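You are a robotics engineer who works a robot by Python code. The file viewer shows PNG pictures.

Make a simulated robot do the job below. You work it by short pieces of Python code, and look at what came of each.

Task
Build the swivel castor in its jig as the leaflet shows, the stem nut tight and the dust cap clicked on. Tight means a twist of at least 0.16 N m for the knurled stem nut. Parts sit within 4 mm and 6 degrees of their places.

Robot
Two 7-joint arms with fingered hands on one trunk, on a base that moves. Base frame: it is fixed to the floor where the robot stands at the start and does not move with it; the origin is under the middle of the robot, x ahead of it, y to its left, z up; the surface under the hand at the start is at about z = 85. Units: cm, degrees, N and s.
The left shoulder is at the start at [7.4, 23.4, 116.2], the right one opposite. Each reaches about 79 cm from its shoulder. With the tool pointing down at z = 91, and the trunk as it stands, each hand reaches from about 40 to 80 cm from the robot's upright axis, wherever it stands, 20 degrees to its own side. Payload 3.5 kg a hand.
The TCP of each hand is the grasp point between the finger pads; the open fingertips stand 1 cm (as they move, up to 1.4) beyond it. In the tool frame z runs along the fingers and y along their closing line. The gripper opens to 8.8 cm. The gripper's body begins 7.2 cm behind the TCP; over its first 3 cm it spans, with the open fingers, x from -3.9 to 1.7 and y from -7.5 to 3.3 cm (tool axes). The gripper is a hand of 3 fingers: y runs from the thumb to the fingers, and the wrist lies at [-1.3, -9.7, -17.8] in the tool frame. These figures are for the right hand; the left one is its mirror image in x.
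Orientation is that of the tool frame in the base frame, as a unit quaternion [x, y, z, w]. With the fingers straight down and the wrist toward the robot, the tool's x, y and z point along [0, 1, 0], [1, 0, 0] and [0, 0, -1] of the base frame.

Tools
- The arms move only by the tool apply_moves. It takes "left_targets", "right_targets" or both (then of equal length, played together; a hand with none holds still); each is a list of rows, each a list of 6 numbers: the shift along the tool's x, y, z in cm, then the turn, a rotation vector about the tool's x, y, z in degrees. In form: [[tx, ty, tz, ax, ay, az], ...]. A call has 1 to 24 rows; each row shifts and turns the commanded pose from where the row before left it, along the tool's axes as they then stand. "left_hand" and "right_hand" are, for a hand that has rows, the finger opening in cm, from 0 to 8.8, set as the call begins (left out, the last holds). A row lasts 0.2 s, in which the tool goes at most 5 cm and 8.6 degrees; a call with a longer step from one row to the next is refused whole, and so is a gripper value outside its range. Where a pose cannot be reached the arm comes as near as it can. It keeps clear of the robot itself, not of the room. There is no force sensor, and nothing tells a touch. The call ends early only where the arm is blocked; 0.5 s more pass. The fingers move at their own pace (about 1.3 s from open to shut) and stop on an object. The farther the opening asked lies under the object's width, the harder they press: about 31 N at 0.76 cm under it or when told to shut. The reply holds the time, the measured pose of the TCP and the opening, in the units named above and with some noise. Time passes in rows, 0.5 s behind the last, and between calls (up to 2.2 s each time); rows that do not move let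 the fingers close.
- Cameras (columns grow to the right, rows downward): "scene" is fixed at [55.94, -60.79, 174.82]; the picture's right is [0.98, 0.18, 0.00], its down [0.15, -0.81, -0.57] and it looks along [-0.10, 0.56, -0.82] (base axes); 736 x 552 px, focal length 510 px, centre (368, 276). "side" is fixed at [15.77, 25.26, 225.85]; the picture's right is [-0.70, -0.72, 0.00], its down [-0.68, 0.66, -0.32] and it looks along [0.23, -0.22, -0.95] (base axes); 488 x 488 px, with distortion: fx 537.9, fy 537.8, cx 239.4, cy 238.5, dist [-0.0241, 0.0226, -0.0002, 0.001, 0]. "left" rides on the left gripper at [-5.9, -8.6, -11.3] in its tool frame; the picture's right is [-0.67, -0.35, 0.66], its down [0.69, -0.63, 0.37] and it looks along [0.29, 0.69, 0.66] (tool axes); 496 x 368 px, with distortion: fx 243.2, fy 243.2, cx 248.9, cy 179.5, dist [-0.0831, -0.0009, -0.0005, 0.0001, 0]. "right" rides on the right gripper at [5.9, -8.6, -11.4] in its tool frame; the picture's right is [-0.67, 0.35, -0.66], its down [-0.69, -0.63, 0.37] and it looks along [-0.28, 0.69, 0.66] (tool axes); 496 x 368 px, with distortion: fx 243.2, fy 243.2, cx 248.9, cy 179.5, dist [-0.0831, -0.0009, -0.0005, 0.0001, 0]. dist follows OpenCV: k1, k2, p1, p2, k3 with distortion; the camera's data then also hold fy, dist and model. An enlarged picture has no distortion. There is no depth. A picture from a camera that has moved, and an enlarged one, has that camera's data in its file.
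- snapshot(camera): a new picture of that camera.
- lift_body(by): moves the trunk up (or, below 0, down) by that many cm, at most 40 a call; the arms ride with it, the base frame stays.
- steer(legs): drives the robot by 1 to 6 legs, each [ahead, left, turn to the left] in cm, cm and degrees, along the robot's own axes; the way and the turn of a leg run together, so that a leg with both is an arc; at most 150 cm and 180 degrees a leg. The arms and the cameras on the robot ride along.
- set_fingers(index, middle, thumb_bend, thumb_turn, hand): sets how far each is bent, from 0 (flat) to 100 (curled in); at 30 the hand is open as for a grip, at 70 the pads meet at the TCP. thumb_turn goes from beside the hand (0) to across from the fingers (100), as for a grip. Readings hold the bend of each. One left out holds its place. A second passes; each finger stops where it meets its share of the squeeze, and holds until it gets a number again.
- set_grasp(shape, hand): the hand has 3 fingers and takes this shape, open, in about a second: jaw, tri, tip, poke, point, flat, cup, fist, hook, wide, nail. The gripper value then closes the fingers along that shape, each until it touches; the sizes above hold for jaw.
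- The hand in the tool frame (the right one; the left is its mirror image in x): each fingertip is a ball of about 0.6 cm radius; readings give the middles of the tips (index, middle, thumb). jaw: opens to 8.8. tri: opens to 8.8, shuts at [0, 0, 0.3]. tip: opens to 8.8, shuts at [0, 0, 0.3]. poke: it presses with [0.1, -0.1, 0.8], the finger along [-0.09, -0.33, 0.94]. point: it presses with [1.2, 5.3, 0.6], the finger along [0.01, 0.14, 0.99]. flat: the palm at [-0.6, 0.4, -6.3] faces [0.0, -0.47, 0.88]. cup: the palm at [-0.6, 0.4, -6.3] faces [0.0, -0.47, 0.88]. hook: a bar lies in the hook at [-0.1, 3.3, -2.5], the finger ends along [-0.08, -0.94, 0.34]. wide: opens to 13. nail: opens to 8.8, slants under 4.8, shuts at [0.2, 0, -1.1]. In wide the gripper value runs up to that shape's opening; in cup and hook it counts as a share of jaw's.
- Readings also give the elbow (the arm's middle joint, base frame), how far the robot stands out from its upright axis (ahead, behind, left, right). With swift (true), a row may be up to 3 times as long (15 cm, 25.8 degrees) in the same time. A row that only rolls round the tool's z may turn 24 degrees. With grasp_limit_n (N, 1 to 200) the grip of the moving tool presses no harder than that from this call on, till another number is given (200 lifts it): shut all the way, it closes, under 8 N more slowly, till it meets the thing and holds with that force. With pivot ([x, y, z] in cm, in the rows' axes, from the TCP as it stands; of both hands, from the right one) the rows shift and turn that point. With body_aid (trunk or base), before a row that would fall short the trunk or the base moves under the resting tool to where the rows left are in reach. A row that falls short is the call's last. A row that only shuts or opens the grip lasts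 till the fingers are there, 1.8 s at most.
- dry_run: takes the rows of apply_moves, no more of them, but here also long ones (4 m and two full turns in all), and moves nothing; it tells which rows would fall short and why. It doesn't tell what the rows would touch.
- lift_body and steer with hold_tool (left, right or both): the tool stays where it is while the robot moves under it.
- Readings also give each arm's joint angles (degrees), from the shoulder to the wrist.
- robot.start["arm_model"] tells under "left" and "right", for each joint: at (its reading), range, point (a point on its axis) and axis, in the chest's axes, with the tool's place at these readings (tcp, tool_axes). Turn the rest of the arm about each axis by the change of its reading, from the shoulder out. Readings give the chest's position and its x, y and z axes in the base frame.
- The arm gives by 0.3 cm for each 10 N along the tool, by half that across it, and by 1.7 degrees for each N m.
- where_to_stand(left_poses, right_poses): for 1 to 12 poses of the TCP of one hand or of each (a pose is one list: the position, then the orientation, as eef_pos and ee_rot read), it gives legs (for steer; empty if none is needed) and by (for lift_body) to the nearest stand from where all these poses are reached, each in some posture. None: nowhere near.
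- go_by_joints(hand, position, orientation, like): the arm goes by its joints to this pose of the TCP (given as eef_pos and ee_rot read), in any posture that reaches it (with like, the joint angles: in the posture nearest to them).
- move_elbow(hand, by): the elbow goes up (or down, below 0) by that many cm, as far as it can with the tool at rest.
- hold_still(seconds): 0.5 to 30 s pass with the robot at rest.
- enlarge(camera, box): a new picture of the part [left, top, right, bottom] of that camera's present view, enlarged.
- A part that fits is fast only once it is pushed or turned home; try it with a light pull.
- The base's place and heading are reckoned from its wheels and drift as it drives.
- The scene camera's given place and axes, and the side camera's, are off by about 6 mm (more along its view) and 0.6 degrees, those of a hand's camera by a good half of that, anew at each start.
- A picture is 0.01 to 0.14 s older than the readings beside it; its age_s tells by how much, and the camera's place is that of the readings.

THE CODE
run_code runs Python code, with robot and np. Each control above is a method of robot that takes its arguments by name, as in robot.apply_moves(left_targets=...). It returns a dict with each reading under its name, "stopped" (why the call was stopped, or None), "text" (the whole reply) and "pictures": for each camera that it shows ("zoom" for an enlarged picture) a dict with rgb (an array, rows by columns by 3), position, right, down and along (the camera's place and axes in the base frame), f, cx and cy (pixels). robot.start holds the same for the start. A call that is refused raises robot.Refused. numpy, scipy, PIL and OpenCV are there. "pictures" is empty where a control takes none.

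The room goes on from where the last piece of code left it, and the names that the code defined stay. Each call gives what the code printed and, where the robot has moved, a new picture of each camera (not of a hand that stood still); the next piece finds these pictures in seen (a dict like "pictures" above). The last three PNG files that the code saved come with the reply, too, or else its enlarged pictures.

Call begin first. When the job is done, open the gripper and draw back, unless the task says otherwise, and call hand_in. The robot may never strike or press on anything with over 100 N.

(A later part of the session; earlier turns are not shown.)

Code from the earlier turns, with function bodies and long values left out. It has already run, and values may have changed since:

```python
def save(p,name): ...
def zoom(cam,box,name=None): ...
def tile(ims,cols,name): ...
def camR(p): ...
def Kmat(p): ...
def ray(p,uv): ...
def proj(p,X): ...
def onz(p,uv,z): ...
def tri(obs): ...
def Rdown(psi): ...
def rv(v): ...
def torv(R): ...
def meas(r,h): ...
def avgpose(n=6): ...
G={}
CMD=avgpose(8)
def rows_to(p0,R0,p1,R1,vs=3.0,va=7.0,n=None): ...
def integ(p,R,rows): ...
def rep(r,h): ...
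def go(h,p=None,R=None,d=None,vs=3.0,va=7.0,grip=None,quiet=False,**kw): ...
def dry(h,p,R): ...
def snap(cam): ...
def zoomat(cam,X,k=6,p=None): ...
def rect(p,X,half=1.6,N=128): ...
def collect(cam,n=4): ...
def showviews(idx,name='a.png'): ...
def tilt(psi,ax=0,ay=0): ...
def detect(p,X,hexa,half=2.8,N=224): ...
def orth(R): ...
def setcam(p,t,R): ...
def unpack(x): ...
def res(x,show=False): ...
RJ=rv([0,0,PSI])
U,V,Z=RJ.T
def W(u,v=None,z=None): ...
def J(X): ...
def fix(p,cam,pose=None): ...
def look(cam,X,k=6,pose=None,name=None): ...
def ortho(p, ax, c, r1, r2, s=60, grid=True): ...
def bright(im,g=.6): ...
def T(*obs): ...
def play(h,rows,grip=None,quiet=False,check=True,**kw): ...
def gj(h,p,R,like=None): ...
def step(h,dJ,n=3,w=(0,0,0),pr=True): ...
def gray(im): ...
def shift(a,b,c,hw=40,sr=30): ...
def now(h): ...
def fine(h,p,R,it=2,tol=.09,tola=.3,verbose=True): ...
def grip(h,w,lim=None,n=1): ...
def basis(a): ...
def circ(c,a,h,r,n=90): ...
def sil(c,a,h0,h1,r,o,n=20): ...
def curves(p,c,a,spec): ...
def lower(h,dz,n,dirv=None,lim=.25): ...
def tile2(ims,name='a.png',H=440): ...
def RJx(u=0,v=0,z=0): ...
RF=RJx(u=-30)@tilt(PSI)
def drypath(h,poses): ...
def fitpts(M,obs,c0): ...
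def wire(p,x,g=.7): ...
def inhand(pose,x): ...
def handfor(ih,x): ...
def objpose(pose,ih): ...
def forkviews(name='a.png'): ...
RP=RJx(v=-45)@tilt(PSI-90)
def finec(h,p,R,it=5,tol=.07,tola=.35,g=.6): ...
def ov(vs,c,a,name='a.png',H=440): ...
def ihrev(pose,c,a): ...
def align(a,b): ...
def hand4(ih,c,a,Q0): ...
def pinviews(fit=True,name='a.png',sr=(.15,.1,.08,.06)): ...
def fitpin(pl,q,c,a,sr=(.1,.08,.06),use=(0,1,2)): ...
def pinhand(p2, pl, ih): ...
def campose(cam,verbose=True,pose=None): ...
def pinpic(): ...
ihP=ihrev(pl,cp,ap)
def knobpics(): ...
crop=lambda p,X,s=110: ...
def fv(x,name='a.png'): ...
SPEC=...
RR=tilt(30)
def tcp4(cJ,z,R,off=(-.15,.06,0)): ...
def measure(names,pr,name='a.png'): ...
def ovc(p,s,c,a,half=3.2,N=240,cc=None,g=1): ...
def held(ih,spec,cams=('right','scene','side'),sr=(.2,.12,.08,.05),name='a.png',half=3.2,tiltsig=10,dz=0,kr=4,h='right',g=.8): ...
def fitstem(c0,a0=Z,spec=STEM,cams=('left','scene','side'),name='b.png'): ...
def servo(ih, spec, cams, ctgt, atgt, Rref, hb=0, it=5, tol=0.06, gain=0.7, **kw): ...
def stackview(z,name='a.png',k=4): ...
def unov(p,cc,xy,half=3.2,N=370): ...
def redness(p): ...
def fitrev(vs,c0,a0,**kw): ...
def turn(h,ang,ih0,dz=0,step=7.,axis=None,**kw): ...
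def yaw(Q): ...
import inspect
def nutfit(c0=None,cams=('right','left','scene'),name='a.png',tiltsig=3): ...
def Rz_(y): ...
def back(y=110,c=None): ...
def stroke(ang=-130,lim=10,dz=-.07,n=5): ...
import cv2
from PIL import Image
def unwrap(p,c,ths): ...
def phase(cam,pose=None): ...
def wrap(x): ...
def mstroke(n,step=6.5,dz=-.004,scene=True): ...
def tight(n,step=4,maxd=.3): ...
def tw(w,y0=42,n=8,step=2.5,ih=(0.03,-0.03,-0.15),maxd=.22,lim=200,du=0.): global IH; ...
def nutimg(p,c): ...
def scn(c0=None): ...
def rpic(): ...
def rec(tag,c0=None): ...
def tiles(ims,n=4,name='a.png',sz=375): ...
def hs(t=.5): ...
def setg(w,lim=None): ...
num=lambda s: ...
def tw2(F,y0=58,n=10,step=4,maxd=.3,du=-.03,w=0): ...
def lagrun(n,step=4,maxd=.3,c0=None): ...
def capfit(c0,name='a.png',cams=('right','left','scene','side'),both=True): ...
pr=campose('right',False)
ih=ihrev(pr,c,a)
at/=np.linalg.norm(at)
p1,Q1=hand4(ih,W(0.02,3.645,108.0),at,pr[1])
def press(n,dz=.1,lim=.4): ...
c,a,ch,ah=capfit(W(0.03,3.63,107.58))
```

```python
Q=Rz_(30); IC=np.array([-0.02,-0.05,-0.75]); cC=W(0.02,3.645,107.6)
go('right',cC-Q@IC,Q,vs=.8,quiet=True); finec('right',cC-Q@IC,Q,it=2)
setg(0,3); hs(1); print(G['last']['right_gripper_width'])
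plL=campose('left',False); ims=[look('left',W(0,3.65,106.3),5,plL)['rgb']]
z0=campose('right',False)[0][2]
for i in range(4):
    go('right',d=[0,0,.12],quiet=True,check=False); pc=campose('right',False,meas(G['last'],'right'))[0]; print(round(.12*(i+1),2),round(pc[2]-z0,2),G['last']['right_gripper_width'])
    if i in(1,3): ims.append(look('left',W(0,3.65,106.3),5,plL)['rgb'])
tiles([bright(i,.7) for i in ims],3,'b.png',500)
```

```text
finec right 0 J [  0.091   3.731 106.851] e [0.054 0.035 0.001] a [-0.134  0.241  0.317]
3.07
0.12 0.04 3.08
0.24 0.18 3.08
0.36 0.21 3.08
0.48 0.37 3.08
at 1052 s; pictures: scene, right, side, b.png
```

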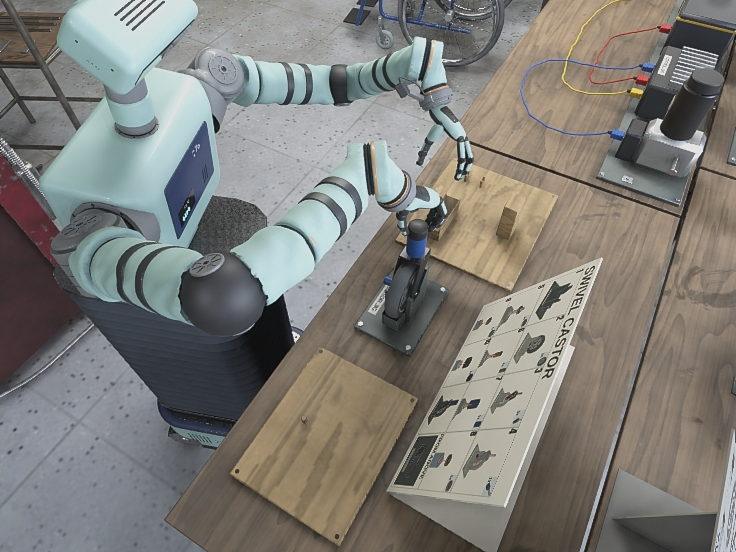

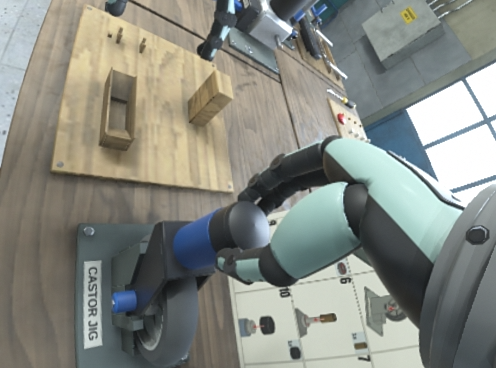

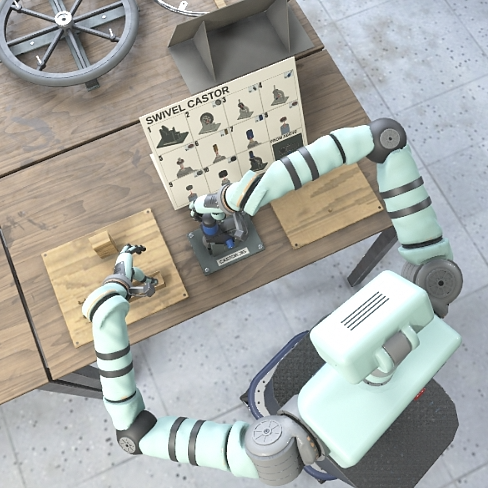

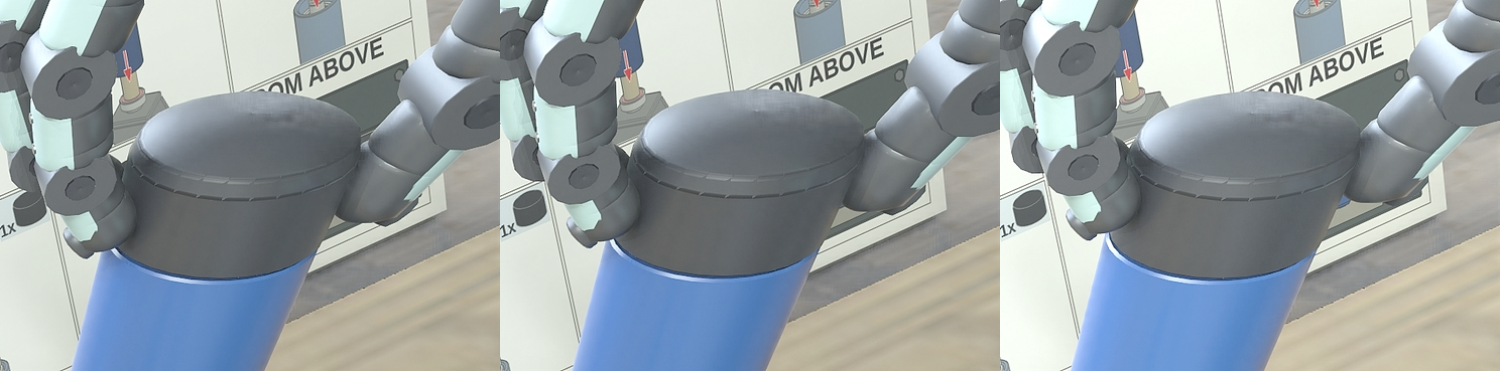

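```python
setg(5.6); hs()
go('right',W(0.02,3.645,110.5),vs=1,quiet=True)
setg(0,12); hs(); print(G['last']['right_fingertips'])
Q=Rz_(30); go('right',W(0.02,3.645,109.3),Q,vs=.6,quiet=True); finec('right',W(0.02,3.645,109.3),Q,it=2)
plL=campose('left',False); i0=look('left',W(0,3.65,106.3),5,plL)['rgb']
lag=press(14,dz=.15,lim=.72)
i1=look('left',W(0,3.65,106.3),5,plL)['rgb']
go('right',d=[0,0,1.2],vs=.2,quiet=True,check=False); go('right',d=[0,0,2.5],vs=1,quiet=True)
i2=look('left',W(0,3.65,106.3),5,plL)['rgb']
tiles([bright(i,.7) for i in (i0,i1,i2)],3,'b.png',500)
c,a,ch,ah=capfit(W(0.0,3.645,107.6))
```

```text
[[0.69, 0.16, 0.26], [-0.77, -0.02, 0.24], [0.1, -0.28, 0.23]]
finec right 2 J [ -0.049   3.566 109.288] e [-0.069 -0.079 -0.012] a [ 0.087 -0.236 -0.144]
0.15 moved 0.20 lag -0.05 J [ -0.018   3.608 109.083] w 0.0
0.30 moved 0.18 lag 0.12 J [ -0.044   3.539 109.108] w 0.0
0.45 moved 0.18 lag 0.27 J [ -0.007   3.579 109.104] w 0.0
0.60 moved 0.19 lag 0.41 J [ -0.027   3.604 109.095] w 0.0
0.75 moved 0.20 lag 0.55 J [ -0.015   3.622 109.089] w 0.0
0.90 moved 0.19 lag 0.71 J [ -0.011   3.627 109.098] w 0.0
1.05 moved 0.22 lag 0.83 J [ -0.075   3.628 109.068] w 0.0
c J [  0.044   3.643 105.7  ] axis J [ 0.011 -0.     1.   ] deg [ 0.6 -0.  57.3] inl 0.63
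c J [ -0.012   3.647 107.593] axis J [-0.037  0.024  0.999] deg [-2.1  1.4 57.2] inl 0.61
mouth - housing top [ 0.017 -0.043 -0.044]
at 1069 s; pictures: scene, right, side, b.png, a.png
```

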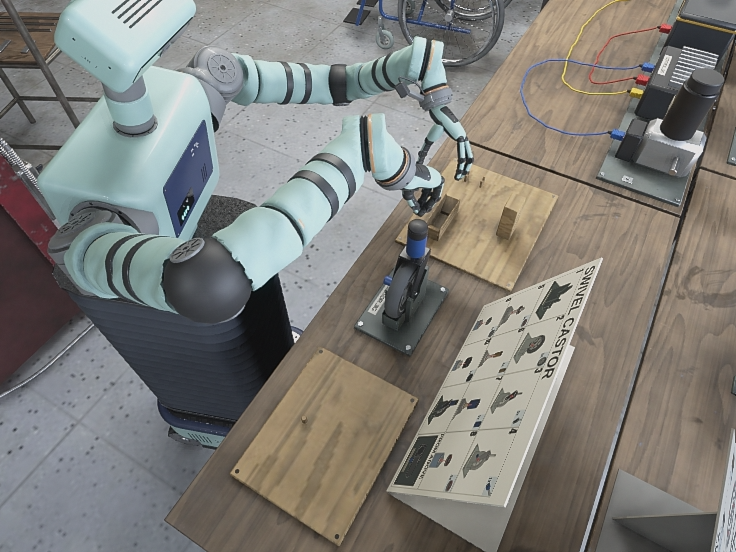

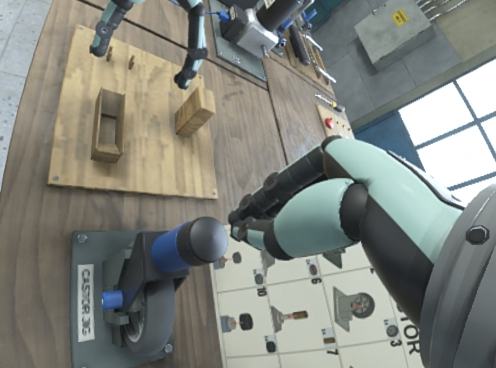

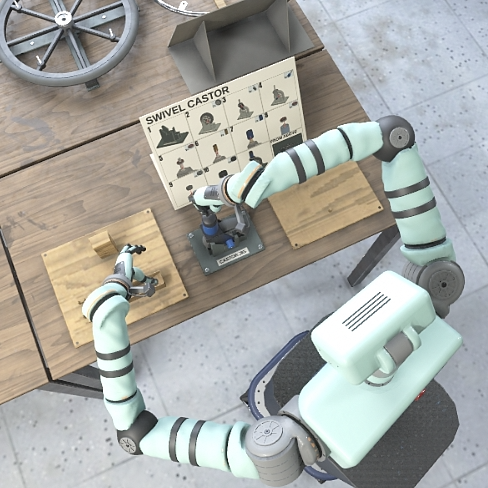

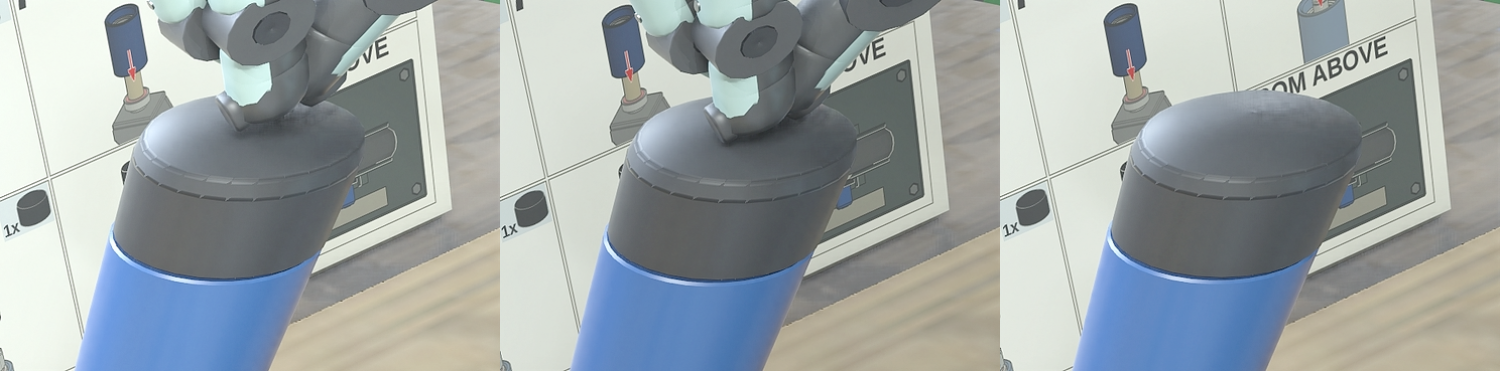

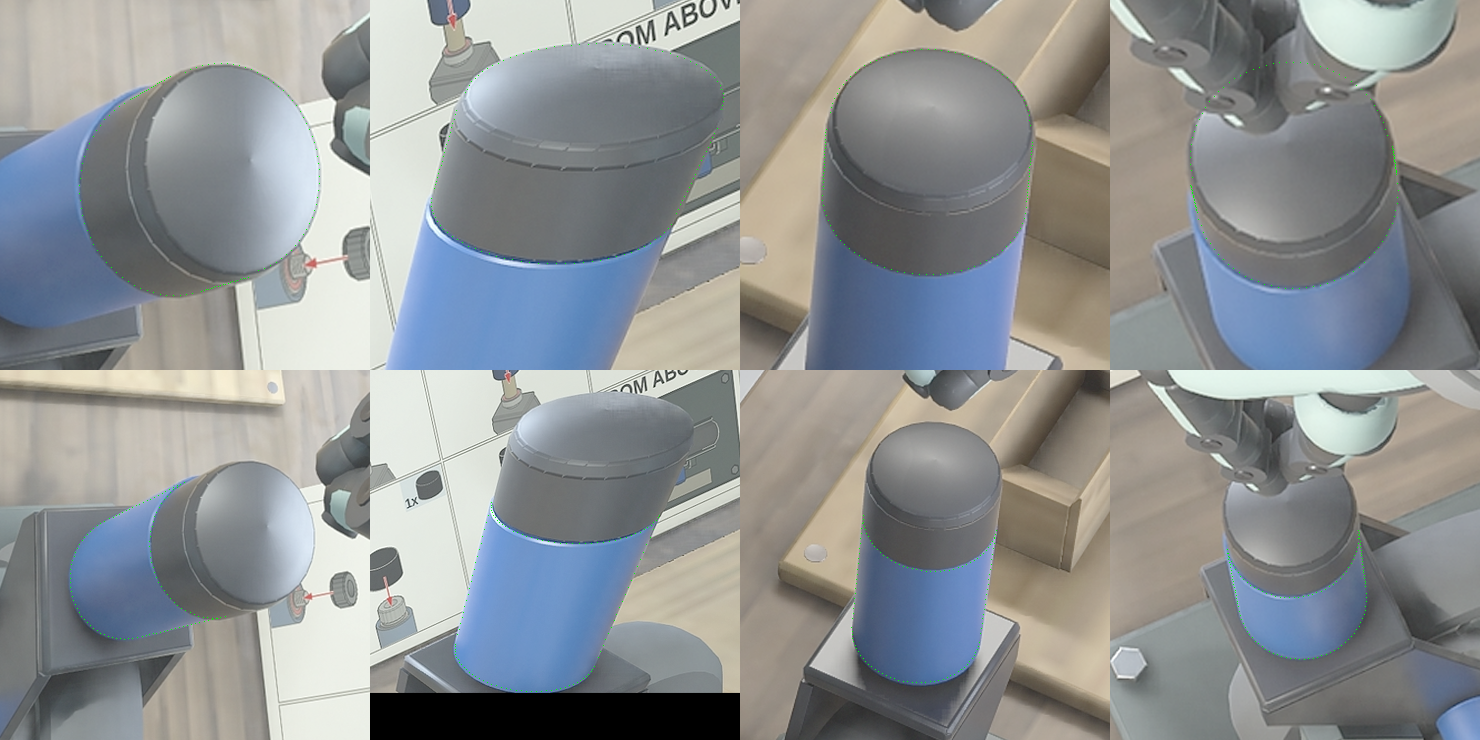

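```python
go('right',d=[0,0,2],quiet=True)
Q=Rz_(70); go('right',W(3.4,-6,113),Q,quiet=True); setg(5,10)
go('right',W(3.4,-7,106),Q,vs=1.5,quiet=True)
prR=campose('right'); k=knobpics(); print(J(k[0]['position']))
def mark(p,pts):
    im=bright(p['rgb'],.6).copy()
    for P in pts:
        uv=proj(p,W(np.array(P,float))); cv2.polylines(im,[np.round(uv*8).astype(np.int32)],False,(0,255,0),1,cv2.LINE_AA,3)
    return im
th=np.linspace(0,6.283,30)
k3=look('side',W(-1,0,93),6); k4=look('right',W(2.5,0,92.8),6,prR)
Image.fromarray(np.hstack([cv2.resize(bright(k[0]['rgb'],.6),(744,552)),bright(k[1]['rgb'],.6)])).save('a.png')
vs=fv([0,0,92.8,-.5,0,0],'b.png')
```

```text
campose right ['jNL', 'jNR', 'jFR', 'jFL'] [ 0.048 -0.059  0.019 -0.    -0.028  0.009] res 0.008906529346001675
[ -2.863 -15.791 117.21 ]
campose left ['jNL', 'jFL', 'lNR', 'lFR'] [-0.08   0.032 -0.042  0.047  0.012 -0.086] res 0.013767711745732191
at 1075 s; pictures: scene, right, side, a.png, b.png
```

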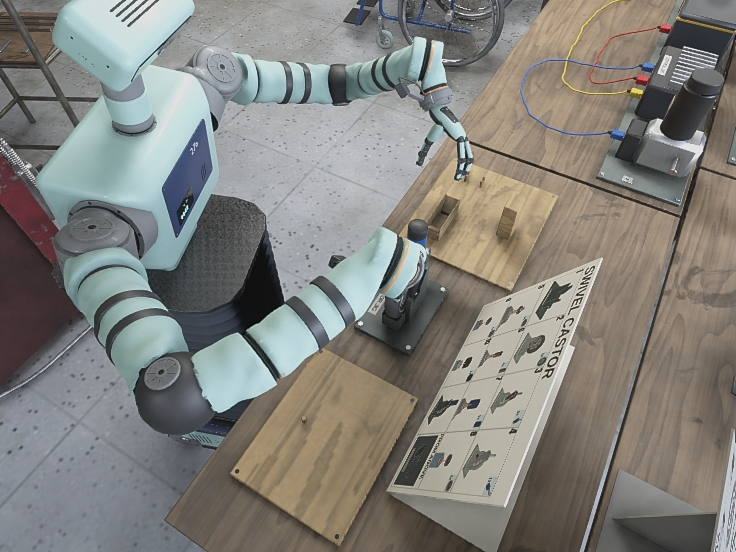

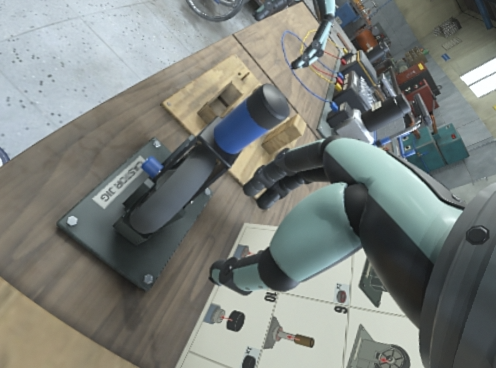

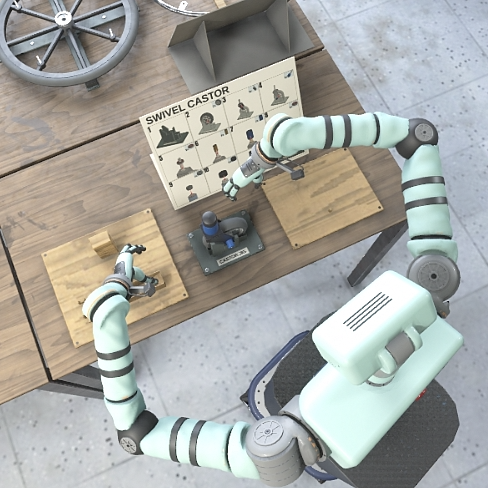

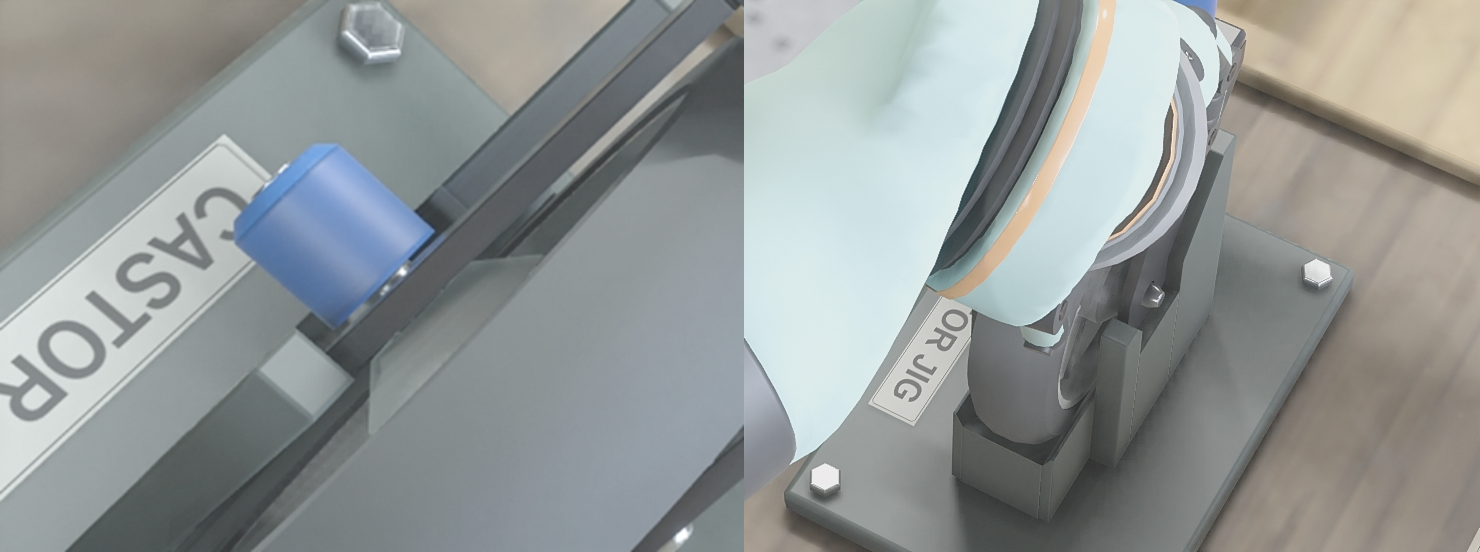

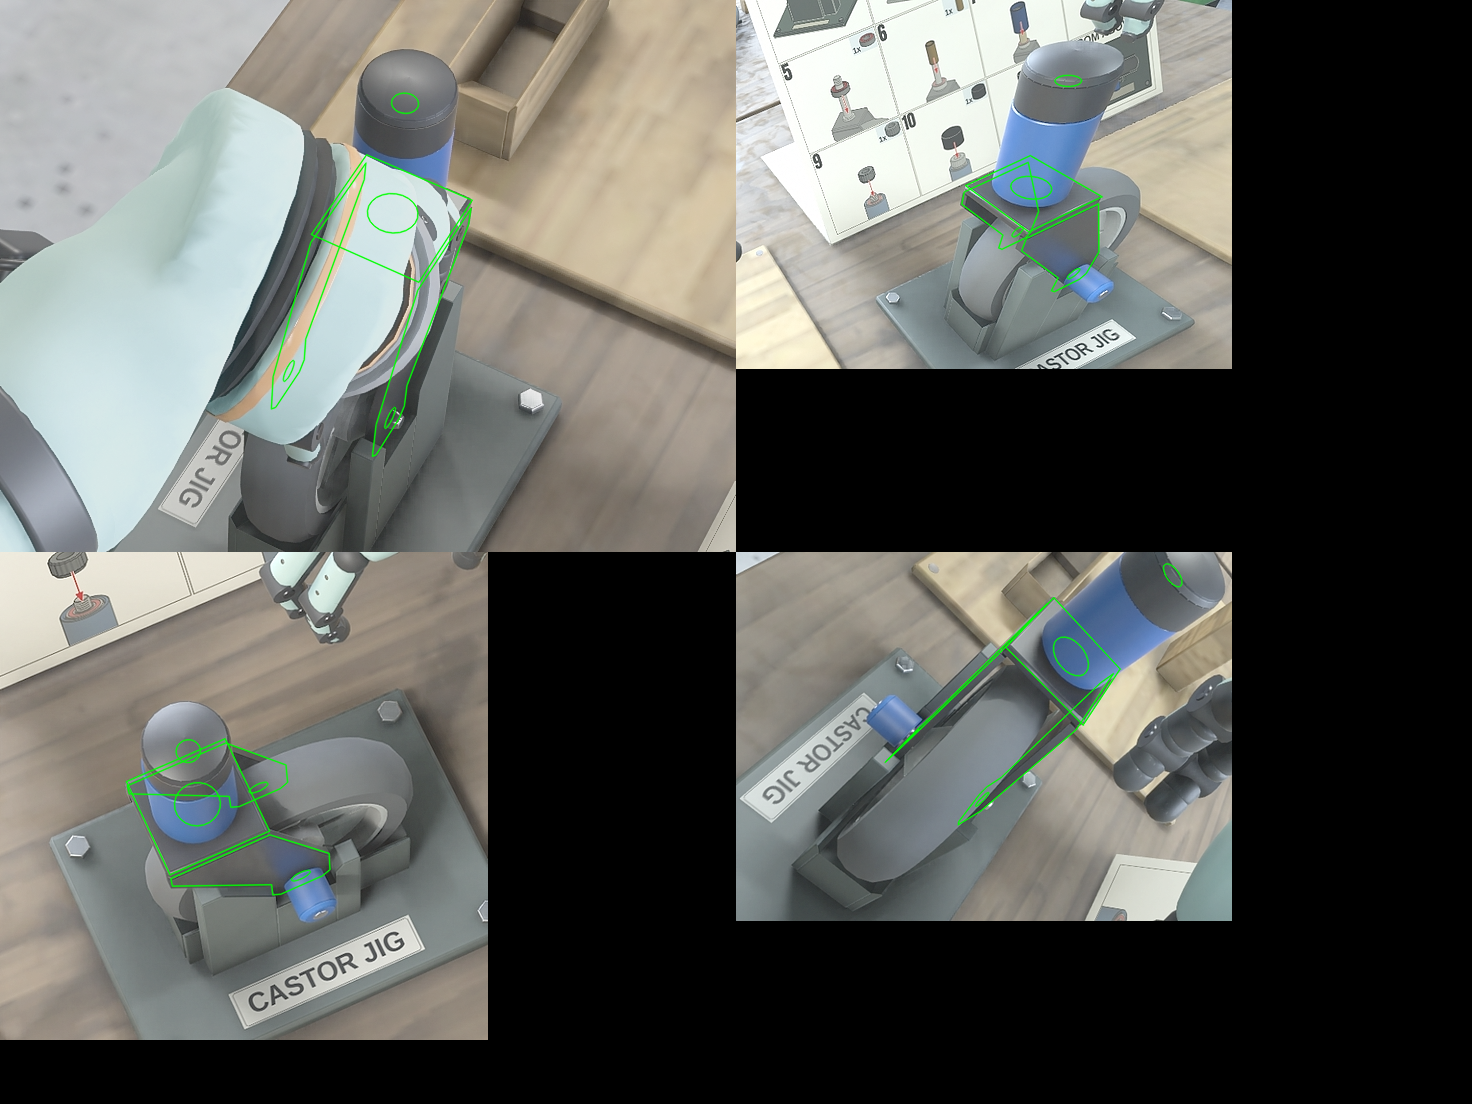

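```python
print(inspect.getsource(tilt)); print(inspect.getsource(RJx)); print(RJ.T@RR)
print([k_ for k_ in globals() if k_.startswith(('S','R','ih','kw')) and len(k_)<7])
print(SPEC.keys())
for nm in ['SK','SP','SPIN']:
    if nm in globals(): print(nm,globals()[nm])
def ring(u,r): return [[u,r*np.cos(t),92.8+r*np.sin(t)] for t in th]
k=knobpics()
ims=[mark(k[0],[ring(-2.25,.45),ring(-2.5,.95),ring(-4.3,.95),ring(-4.5,.75)]),mark(look('side',W(-3,0,92.8),6),[ring(-2.5,.95),ring(-4.3,.95),ring(-4.5,.75)])]
Image.fromarray(np.hstack([cv2.resize(ims[0],(744,552)),cv2.resize(ims[1],(552,552))])).save('a.png')
```

```text
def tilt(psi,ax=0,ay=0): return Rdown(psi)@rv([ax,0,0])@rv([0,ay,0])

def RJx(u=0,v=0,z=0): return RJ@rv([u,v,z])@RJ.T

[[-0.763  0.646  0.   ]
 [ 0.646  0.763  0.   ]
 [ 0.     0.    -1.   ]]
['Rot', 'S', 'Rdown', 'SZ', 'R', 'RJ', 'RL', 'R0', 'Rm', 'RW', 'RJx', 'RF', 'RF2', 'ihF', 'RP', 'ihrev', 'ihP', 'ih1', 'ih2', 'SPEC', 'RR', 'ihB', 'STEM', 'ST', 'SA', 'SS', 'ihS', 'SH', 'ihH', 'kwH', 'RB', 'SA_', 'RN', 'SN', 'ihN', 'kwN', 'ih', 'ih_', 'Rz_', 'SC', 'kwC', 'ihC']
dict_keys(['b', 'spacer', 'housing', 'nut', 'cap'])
at 1075 s; pictures: a.png
```

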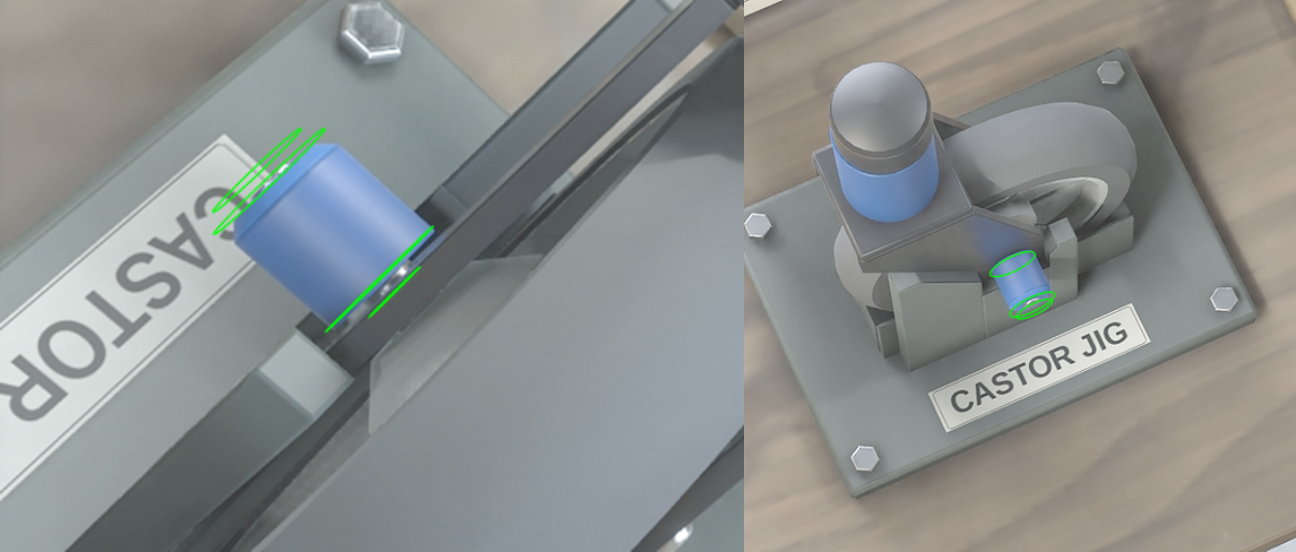

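```python
print((RJ.T@RP).round(2),ihP); print((RJ.T@CMD['left'][1]).round(2),J(CMD['left'][0]))
print(G['last']['left_joint angles'],G['last']['left_elbow'],G['last']['right_elbow'])
```

```text
[[ 0.71  0.    0.71]
 [ 0.   -1.    0.  ]
 [ 0.71 -0.   -0.71]] (array([ 0.607, -0.239,  1.31 ]), array([ 0.367, -0.038,  0.929]))
[[ 0.    1.    0.  ]
 [ 0.87 -0.   -0.5 ]
 [-0.5   0.   -0.87]] [ -4.   21.  105.5]
[55.3, 47.7, -14.1, 98.6, 106.3, -97.2, 62.0] [28.28, 41.63, 104.37] [29.74, -42.84, 121.84]
at 1075 s; pictures: none, as the robot has not moved
```

```python
r=robot.set_grasp(shape='poke',hand='left'); G['last']=r; print(r['left_fingertips'])
tip=np.array(r['left_fingertips'][0])
def Pk(u): return W(u,0,92.8)-RP@tip
poses=[(W(-11,14,104),RP),(Pk(-9)+Z*3,RP),(Pk(-6.5),RP),(Pk(-4.6),RP)]
if drypath('left',poses):
    go('left',*poses[0],vs=2.5); go('left',*poses[1],vs=2); go('left',*poses[2],vs=1)
    fine('left',*poses[2])
    prR=campose('right',False); k=knobpics()
    tile2([look('right',W(-4,0,92.8),4,prR),look('side',W(-4,0,92.8),6),look('left',W(-4,0,92.8),3)],'a.png')
```

```text
[[-0.06, 0.49, 0.4], [0.87, -0.27, -3.37], [-0.9, 0.14, -3.18]]
every row is in reach
left pos [ 45.88  11.87 103.92] err [-0.043 -0.021 -0.08 ] rot err [-0.14  0.17 -0.01] w 0.0 J [41.1, 37.2, -4.6, 126.9, 108.5, -102.7, -33.5] stop None
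left pos [43.   -1.46 96.36] err [-0.015 -0.041  0.235] rot err [-0.14  0.17 -0.01] w 0.0 J [37.2, 16.5, -25.0, 127.1, 77.1, -99.2, -31.7] stop None
left pos [45.08 -2.38 93.27] err [-0.288 -0.116  0.145] rot err [-0.14  0.17 -0.01] w 0.0 J [35.1, 13.5, -25.1, 120.0, 73.1, -93.9, -41.0] stop None
fine left 2 J [-6.612  0.583 93.05 ] e [ 0.128  0.093 -0.075] a [-0.013 -0.009 -0.083]
at 1087 s; pictures: scene, left, side, a.png
```

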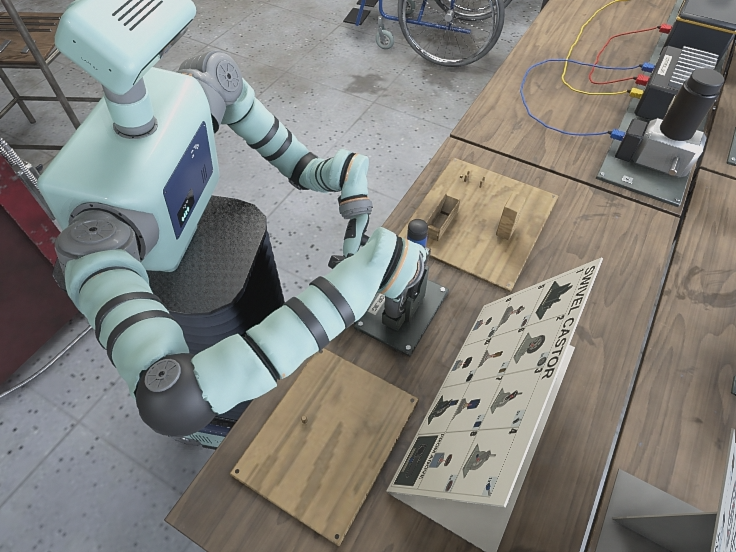

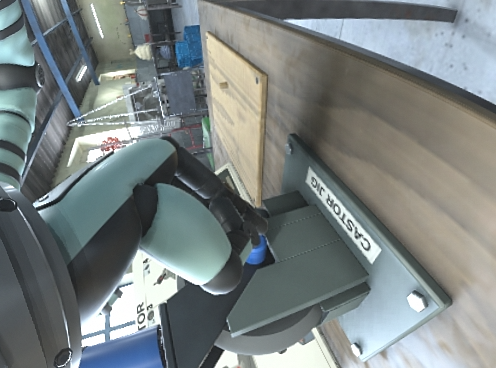

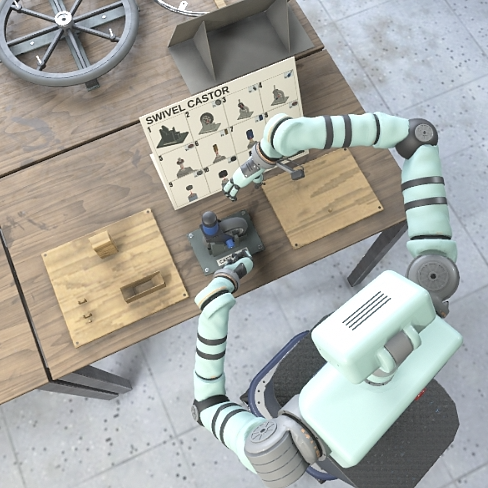

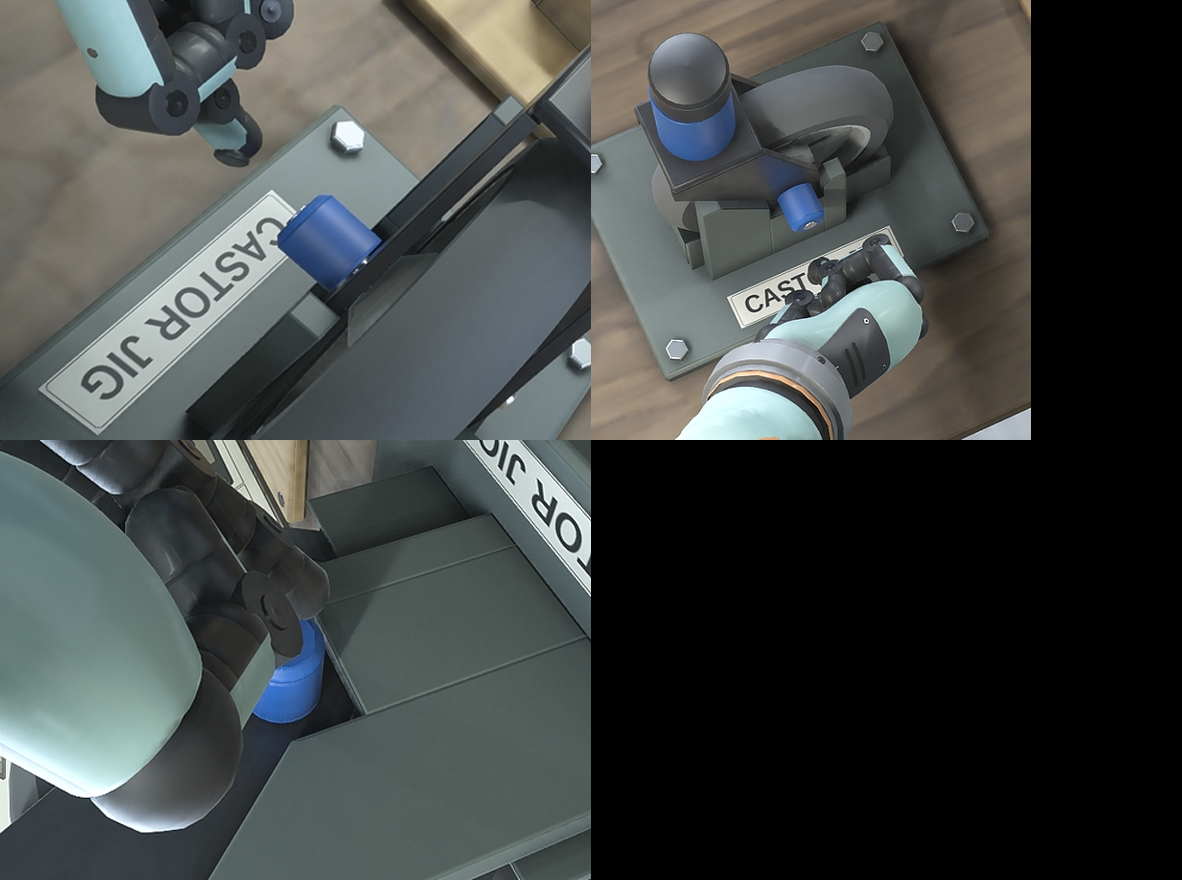

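```python
prR=campose('right',False)
def kp(): return look('right',W(-2.5,0,92.8),6,prR)
p0=kp(); g0=p0['rgb'].astype(np.float32)
du=(proj(p0,W(-2,0,92.8))[0]-proj(p0,W(-3,0,92.8))[0])
def trk(p,X,h):
    uv=np.round(proj(p0,X)[0]).astype(int); t=g0[uv[1]-h:uv[1]+h+1,uv[0]-h:uv[0]+h+1]; g=p['rgb'].astype(np.float32); best=[]
    ds=np.arange(-.15,.5,.01)
    for d in ds:
        q=cv2.getRectSubPix(g,(2*h+1,2*h+1),tuple((uv+du*d).astype(float))); a_=q-q.mean((0,1)); b_=t-t.mean((0,1)); best.append((a_*b_).sum()/np.sqrt((a_**2).sum()*(b_**2).sum()))
    return ds[np.argmax(best)]
def st():
    p=kp(); return trk(p,W(-3.5,-.5,92.9),14),trk(p,W(-2.1,2.3,97.5),14),trk(p,W(-2.8,-1.6,93.5),14),p
go('left',d=RJ@np.array([.9,-.05,.03]),vs=.3,quiet=True,check=False)
ims=[p0['rgb']]
for i in range(14):
    k_,f_,j_,p=st(); print(i,J(meas(G['last'],'left')[0]),'knob',round(k_,2),'fork',round(f_,2),'jig',round(j_,2))
    if k_-j_>.15 or f_-j_>.05: break
    go('left',d=RJ@np.array([.08,0,0]),quiet=True,check=False)
ims.append(p['rgb']); tiles([bright(i,.6) for i in ims],2,'a.png',744)
```

```text
0 [-5.757  0.539 93.38 ] knob 0.01 fork -0.01 jig -0.01
1 [-5.643  0.399 93.32 ] knob -0.01 fork -0.01 jig -0.01
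2 [-5.647  0.409 93.32 ] knob 0.01 fork 0.0 jig 0.0
3 [-5.442  0.461 93.08 ] knob -0.01 fork -0.01 jig -0.01
4 [-5.449  0.48  93.2  ] knob 0.01 fork 0.0 jig 0.0
5 [-5.456  0.381 93.26 ] knob -0.01 fork 0.0 jig 0.0
6 [-5.173  0.419 93.28 ] knob -0.01 fork -0.01 jig -0.01
7 [-5.182  0.416 93.3  ] knob -0.01 fork 0.0 jig 0.0
8 [-5.026  0.366 93.25 ] knob 0.01 fork 0.0 jig -0.01
9 [-4.951  0.424 93.1  ] knob 0.01 fork 0.0 jig 0.0
10 [-4.877  0.515 93.15 ] knob -0.01 fork 0.01 jig 0.0
11 [-4.996  0.461 93.24 ] knob 0.01 fork 0.02 jig 0.01
12 [-4.824  0.513 93.28 ] knob 0.16 fork 0.16 jig 0.03
at 1094 s; pictures: scene, left, side, a.png
```

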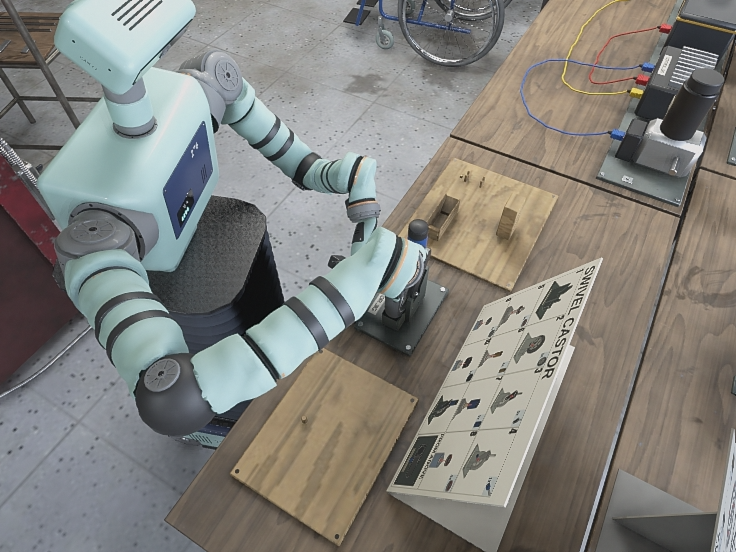

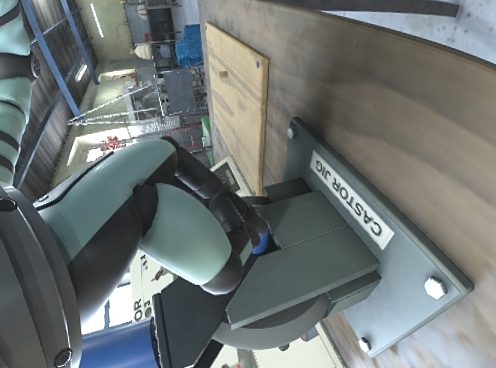

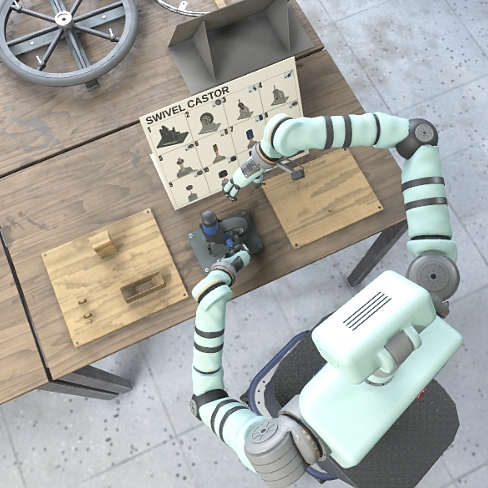

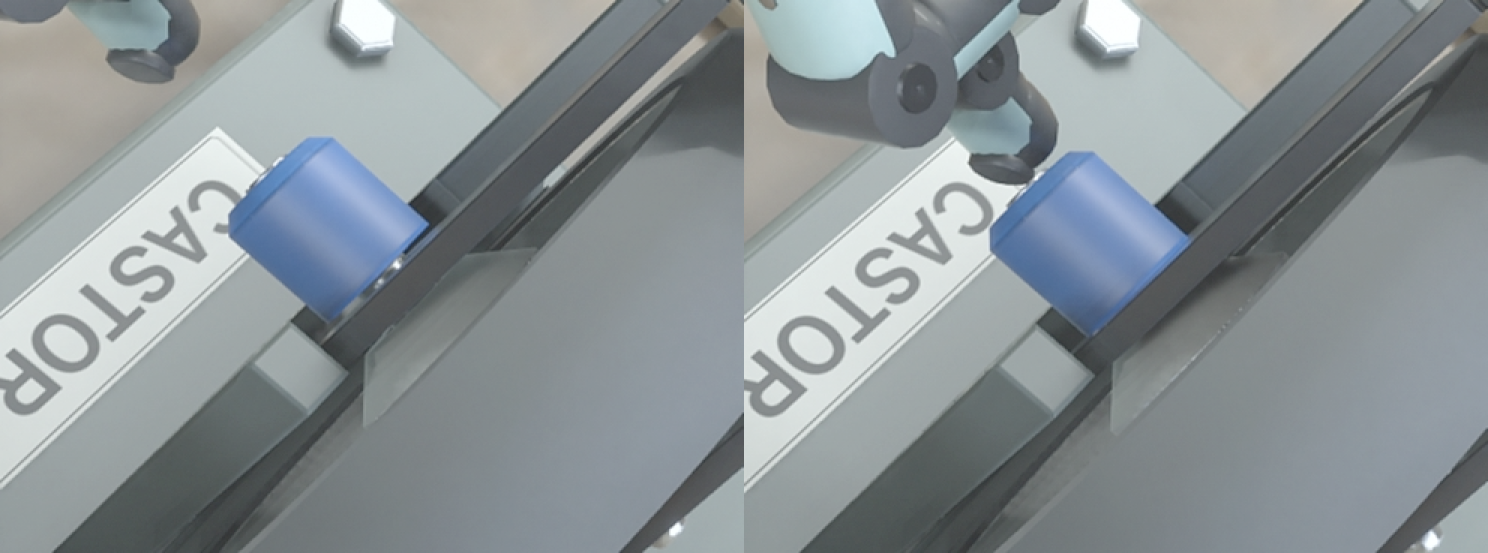

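```python
go('left',d=RJ@np.array([-1.0,0,0]),vs=.25,quiet=True,check=False)
go('left',Pk(-9)+Z*3,RP,vs=1.5,quiet=True)
go('left',W(-11,14,104),RP,vs=2.5,quiet=True)
k_,f_,j_,p=st(); print(k_,f_,j_)
r=robot.set_grasp(shape='jaw',hand='left'); G['last']=r
go('left',W(-4,21,105.5),RF,vs=2.5)
prR=campose('right',False); k=knobpics()
wl=[[[u,4.95*np.cos(t),92.8+4.95*np.sin(t)] for t in np.linspace(0,6.283,80)] for u in(0,)]
a1=mark(k[0],[ring(-2.25,.45),ring(-2.3,.95)]); a2=mark(look('right',W(0,-1,93.5),3.5,prR),wl+[ring(2.25,.45),ring(-2.25,.45)])
tiles([a1,a2],2,'a.png',744)
go('right',d=[0,0,7],quiet=True); go('right',W(1,-14,113),Rz_(20),quiet=True)
vs=fv([0,0,92.8,-.5,0,0],'b.png')
c,a,ch,ah=capfit(W(0.1,3.645,107.6),name=None)
```

```text
0.12000000000000025 0.15000000000000027 0.010000000000000148
left pos [ 55.05  16.2  105.4 ] err [ 0.174  0.085 -0.1  ] rot err [-0.11  0.1  -0.09] w 7.9 J [55.8, 48.4, -14.2, 98.9, 106.8, -97.3, 62.0] stop None
campose left ['jNL', 'jFL', 'lNR', 'lFR'] [-0.013  0.112 -0.03   0.064 -0.006 -0.102] res 0.0135517876159035
c J [  0.166   3.651 105.712] axis J [0.011 0.001 1.   ] deg [ 0.6  0.  57.3] inl 0.72
c J [  0.129   3.612 107.618] axis J [-0.031  0.01   0.999] deg [-1.8  0.6 57.3] inl 0.67
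mouth - housing top [ 0.022 -0.058 -0.033]
at 1117 s; pictures: scene, right, left, side, a.png, b.png
```

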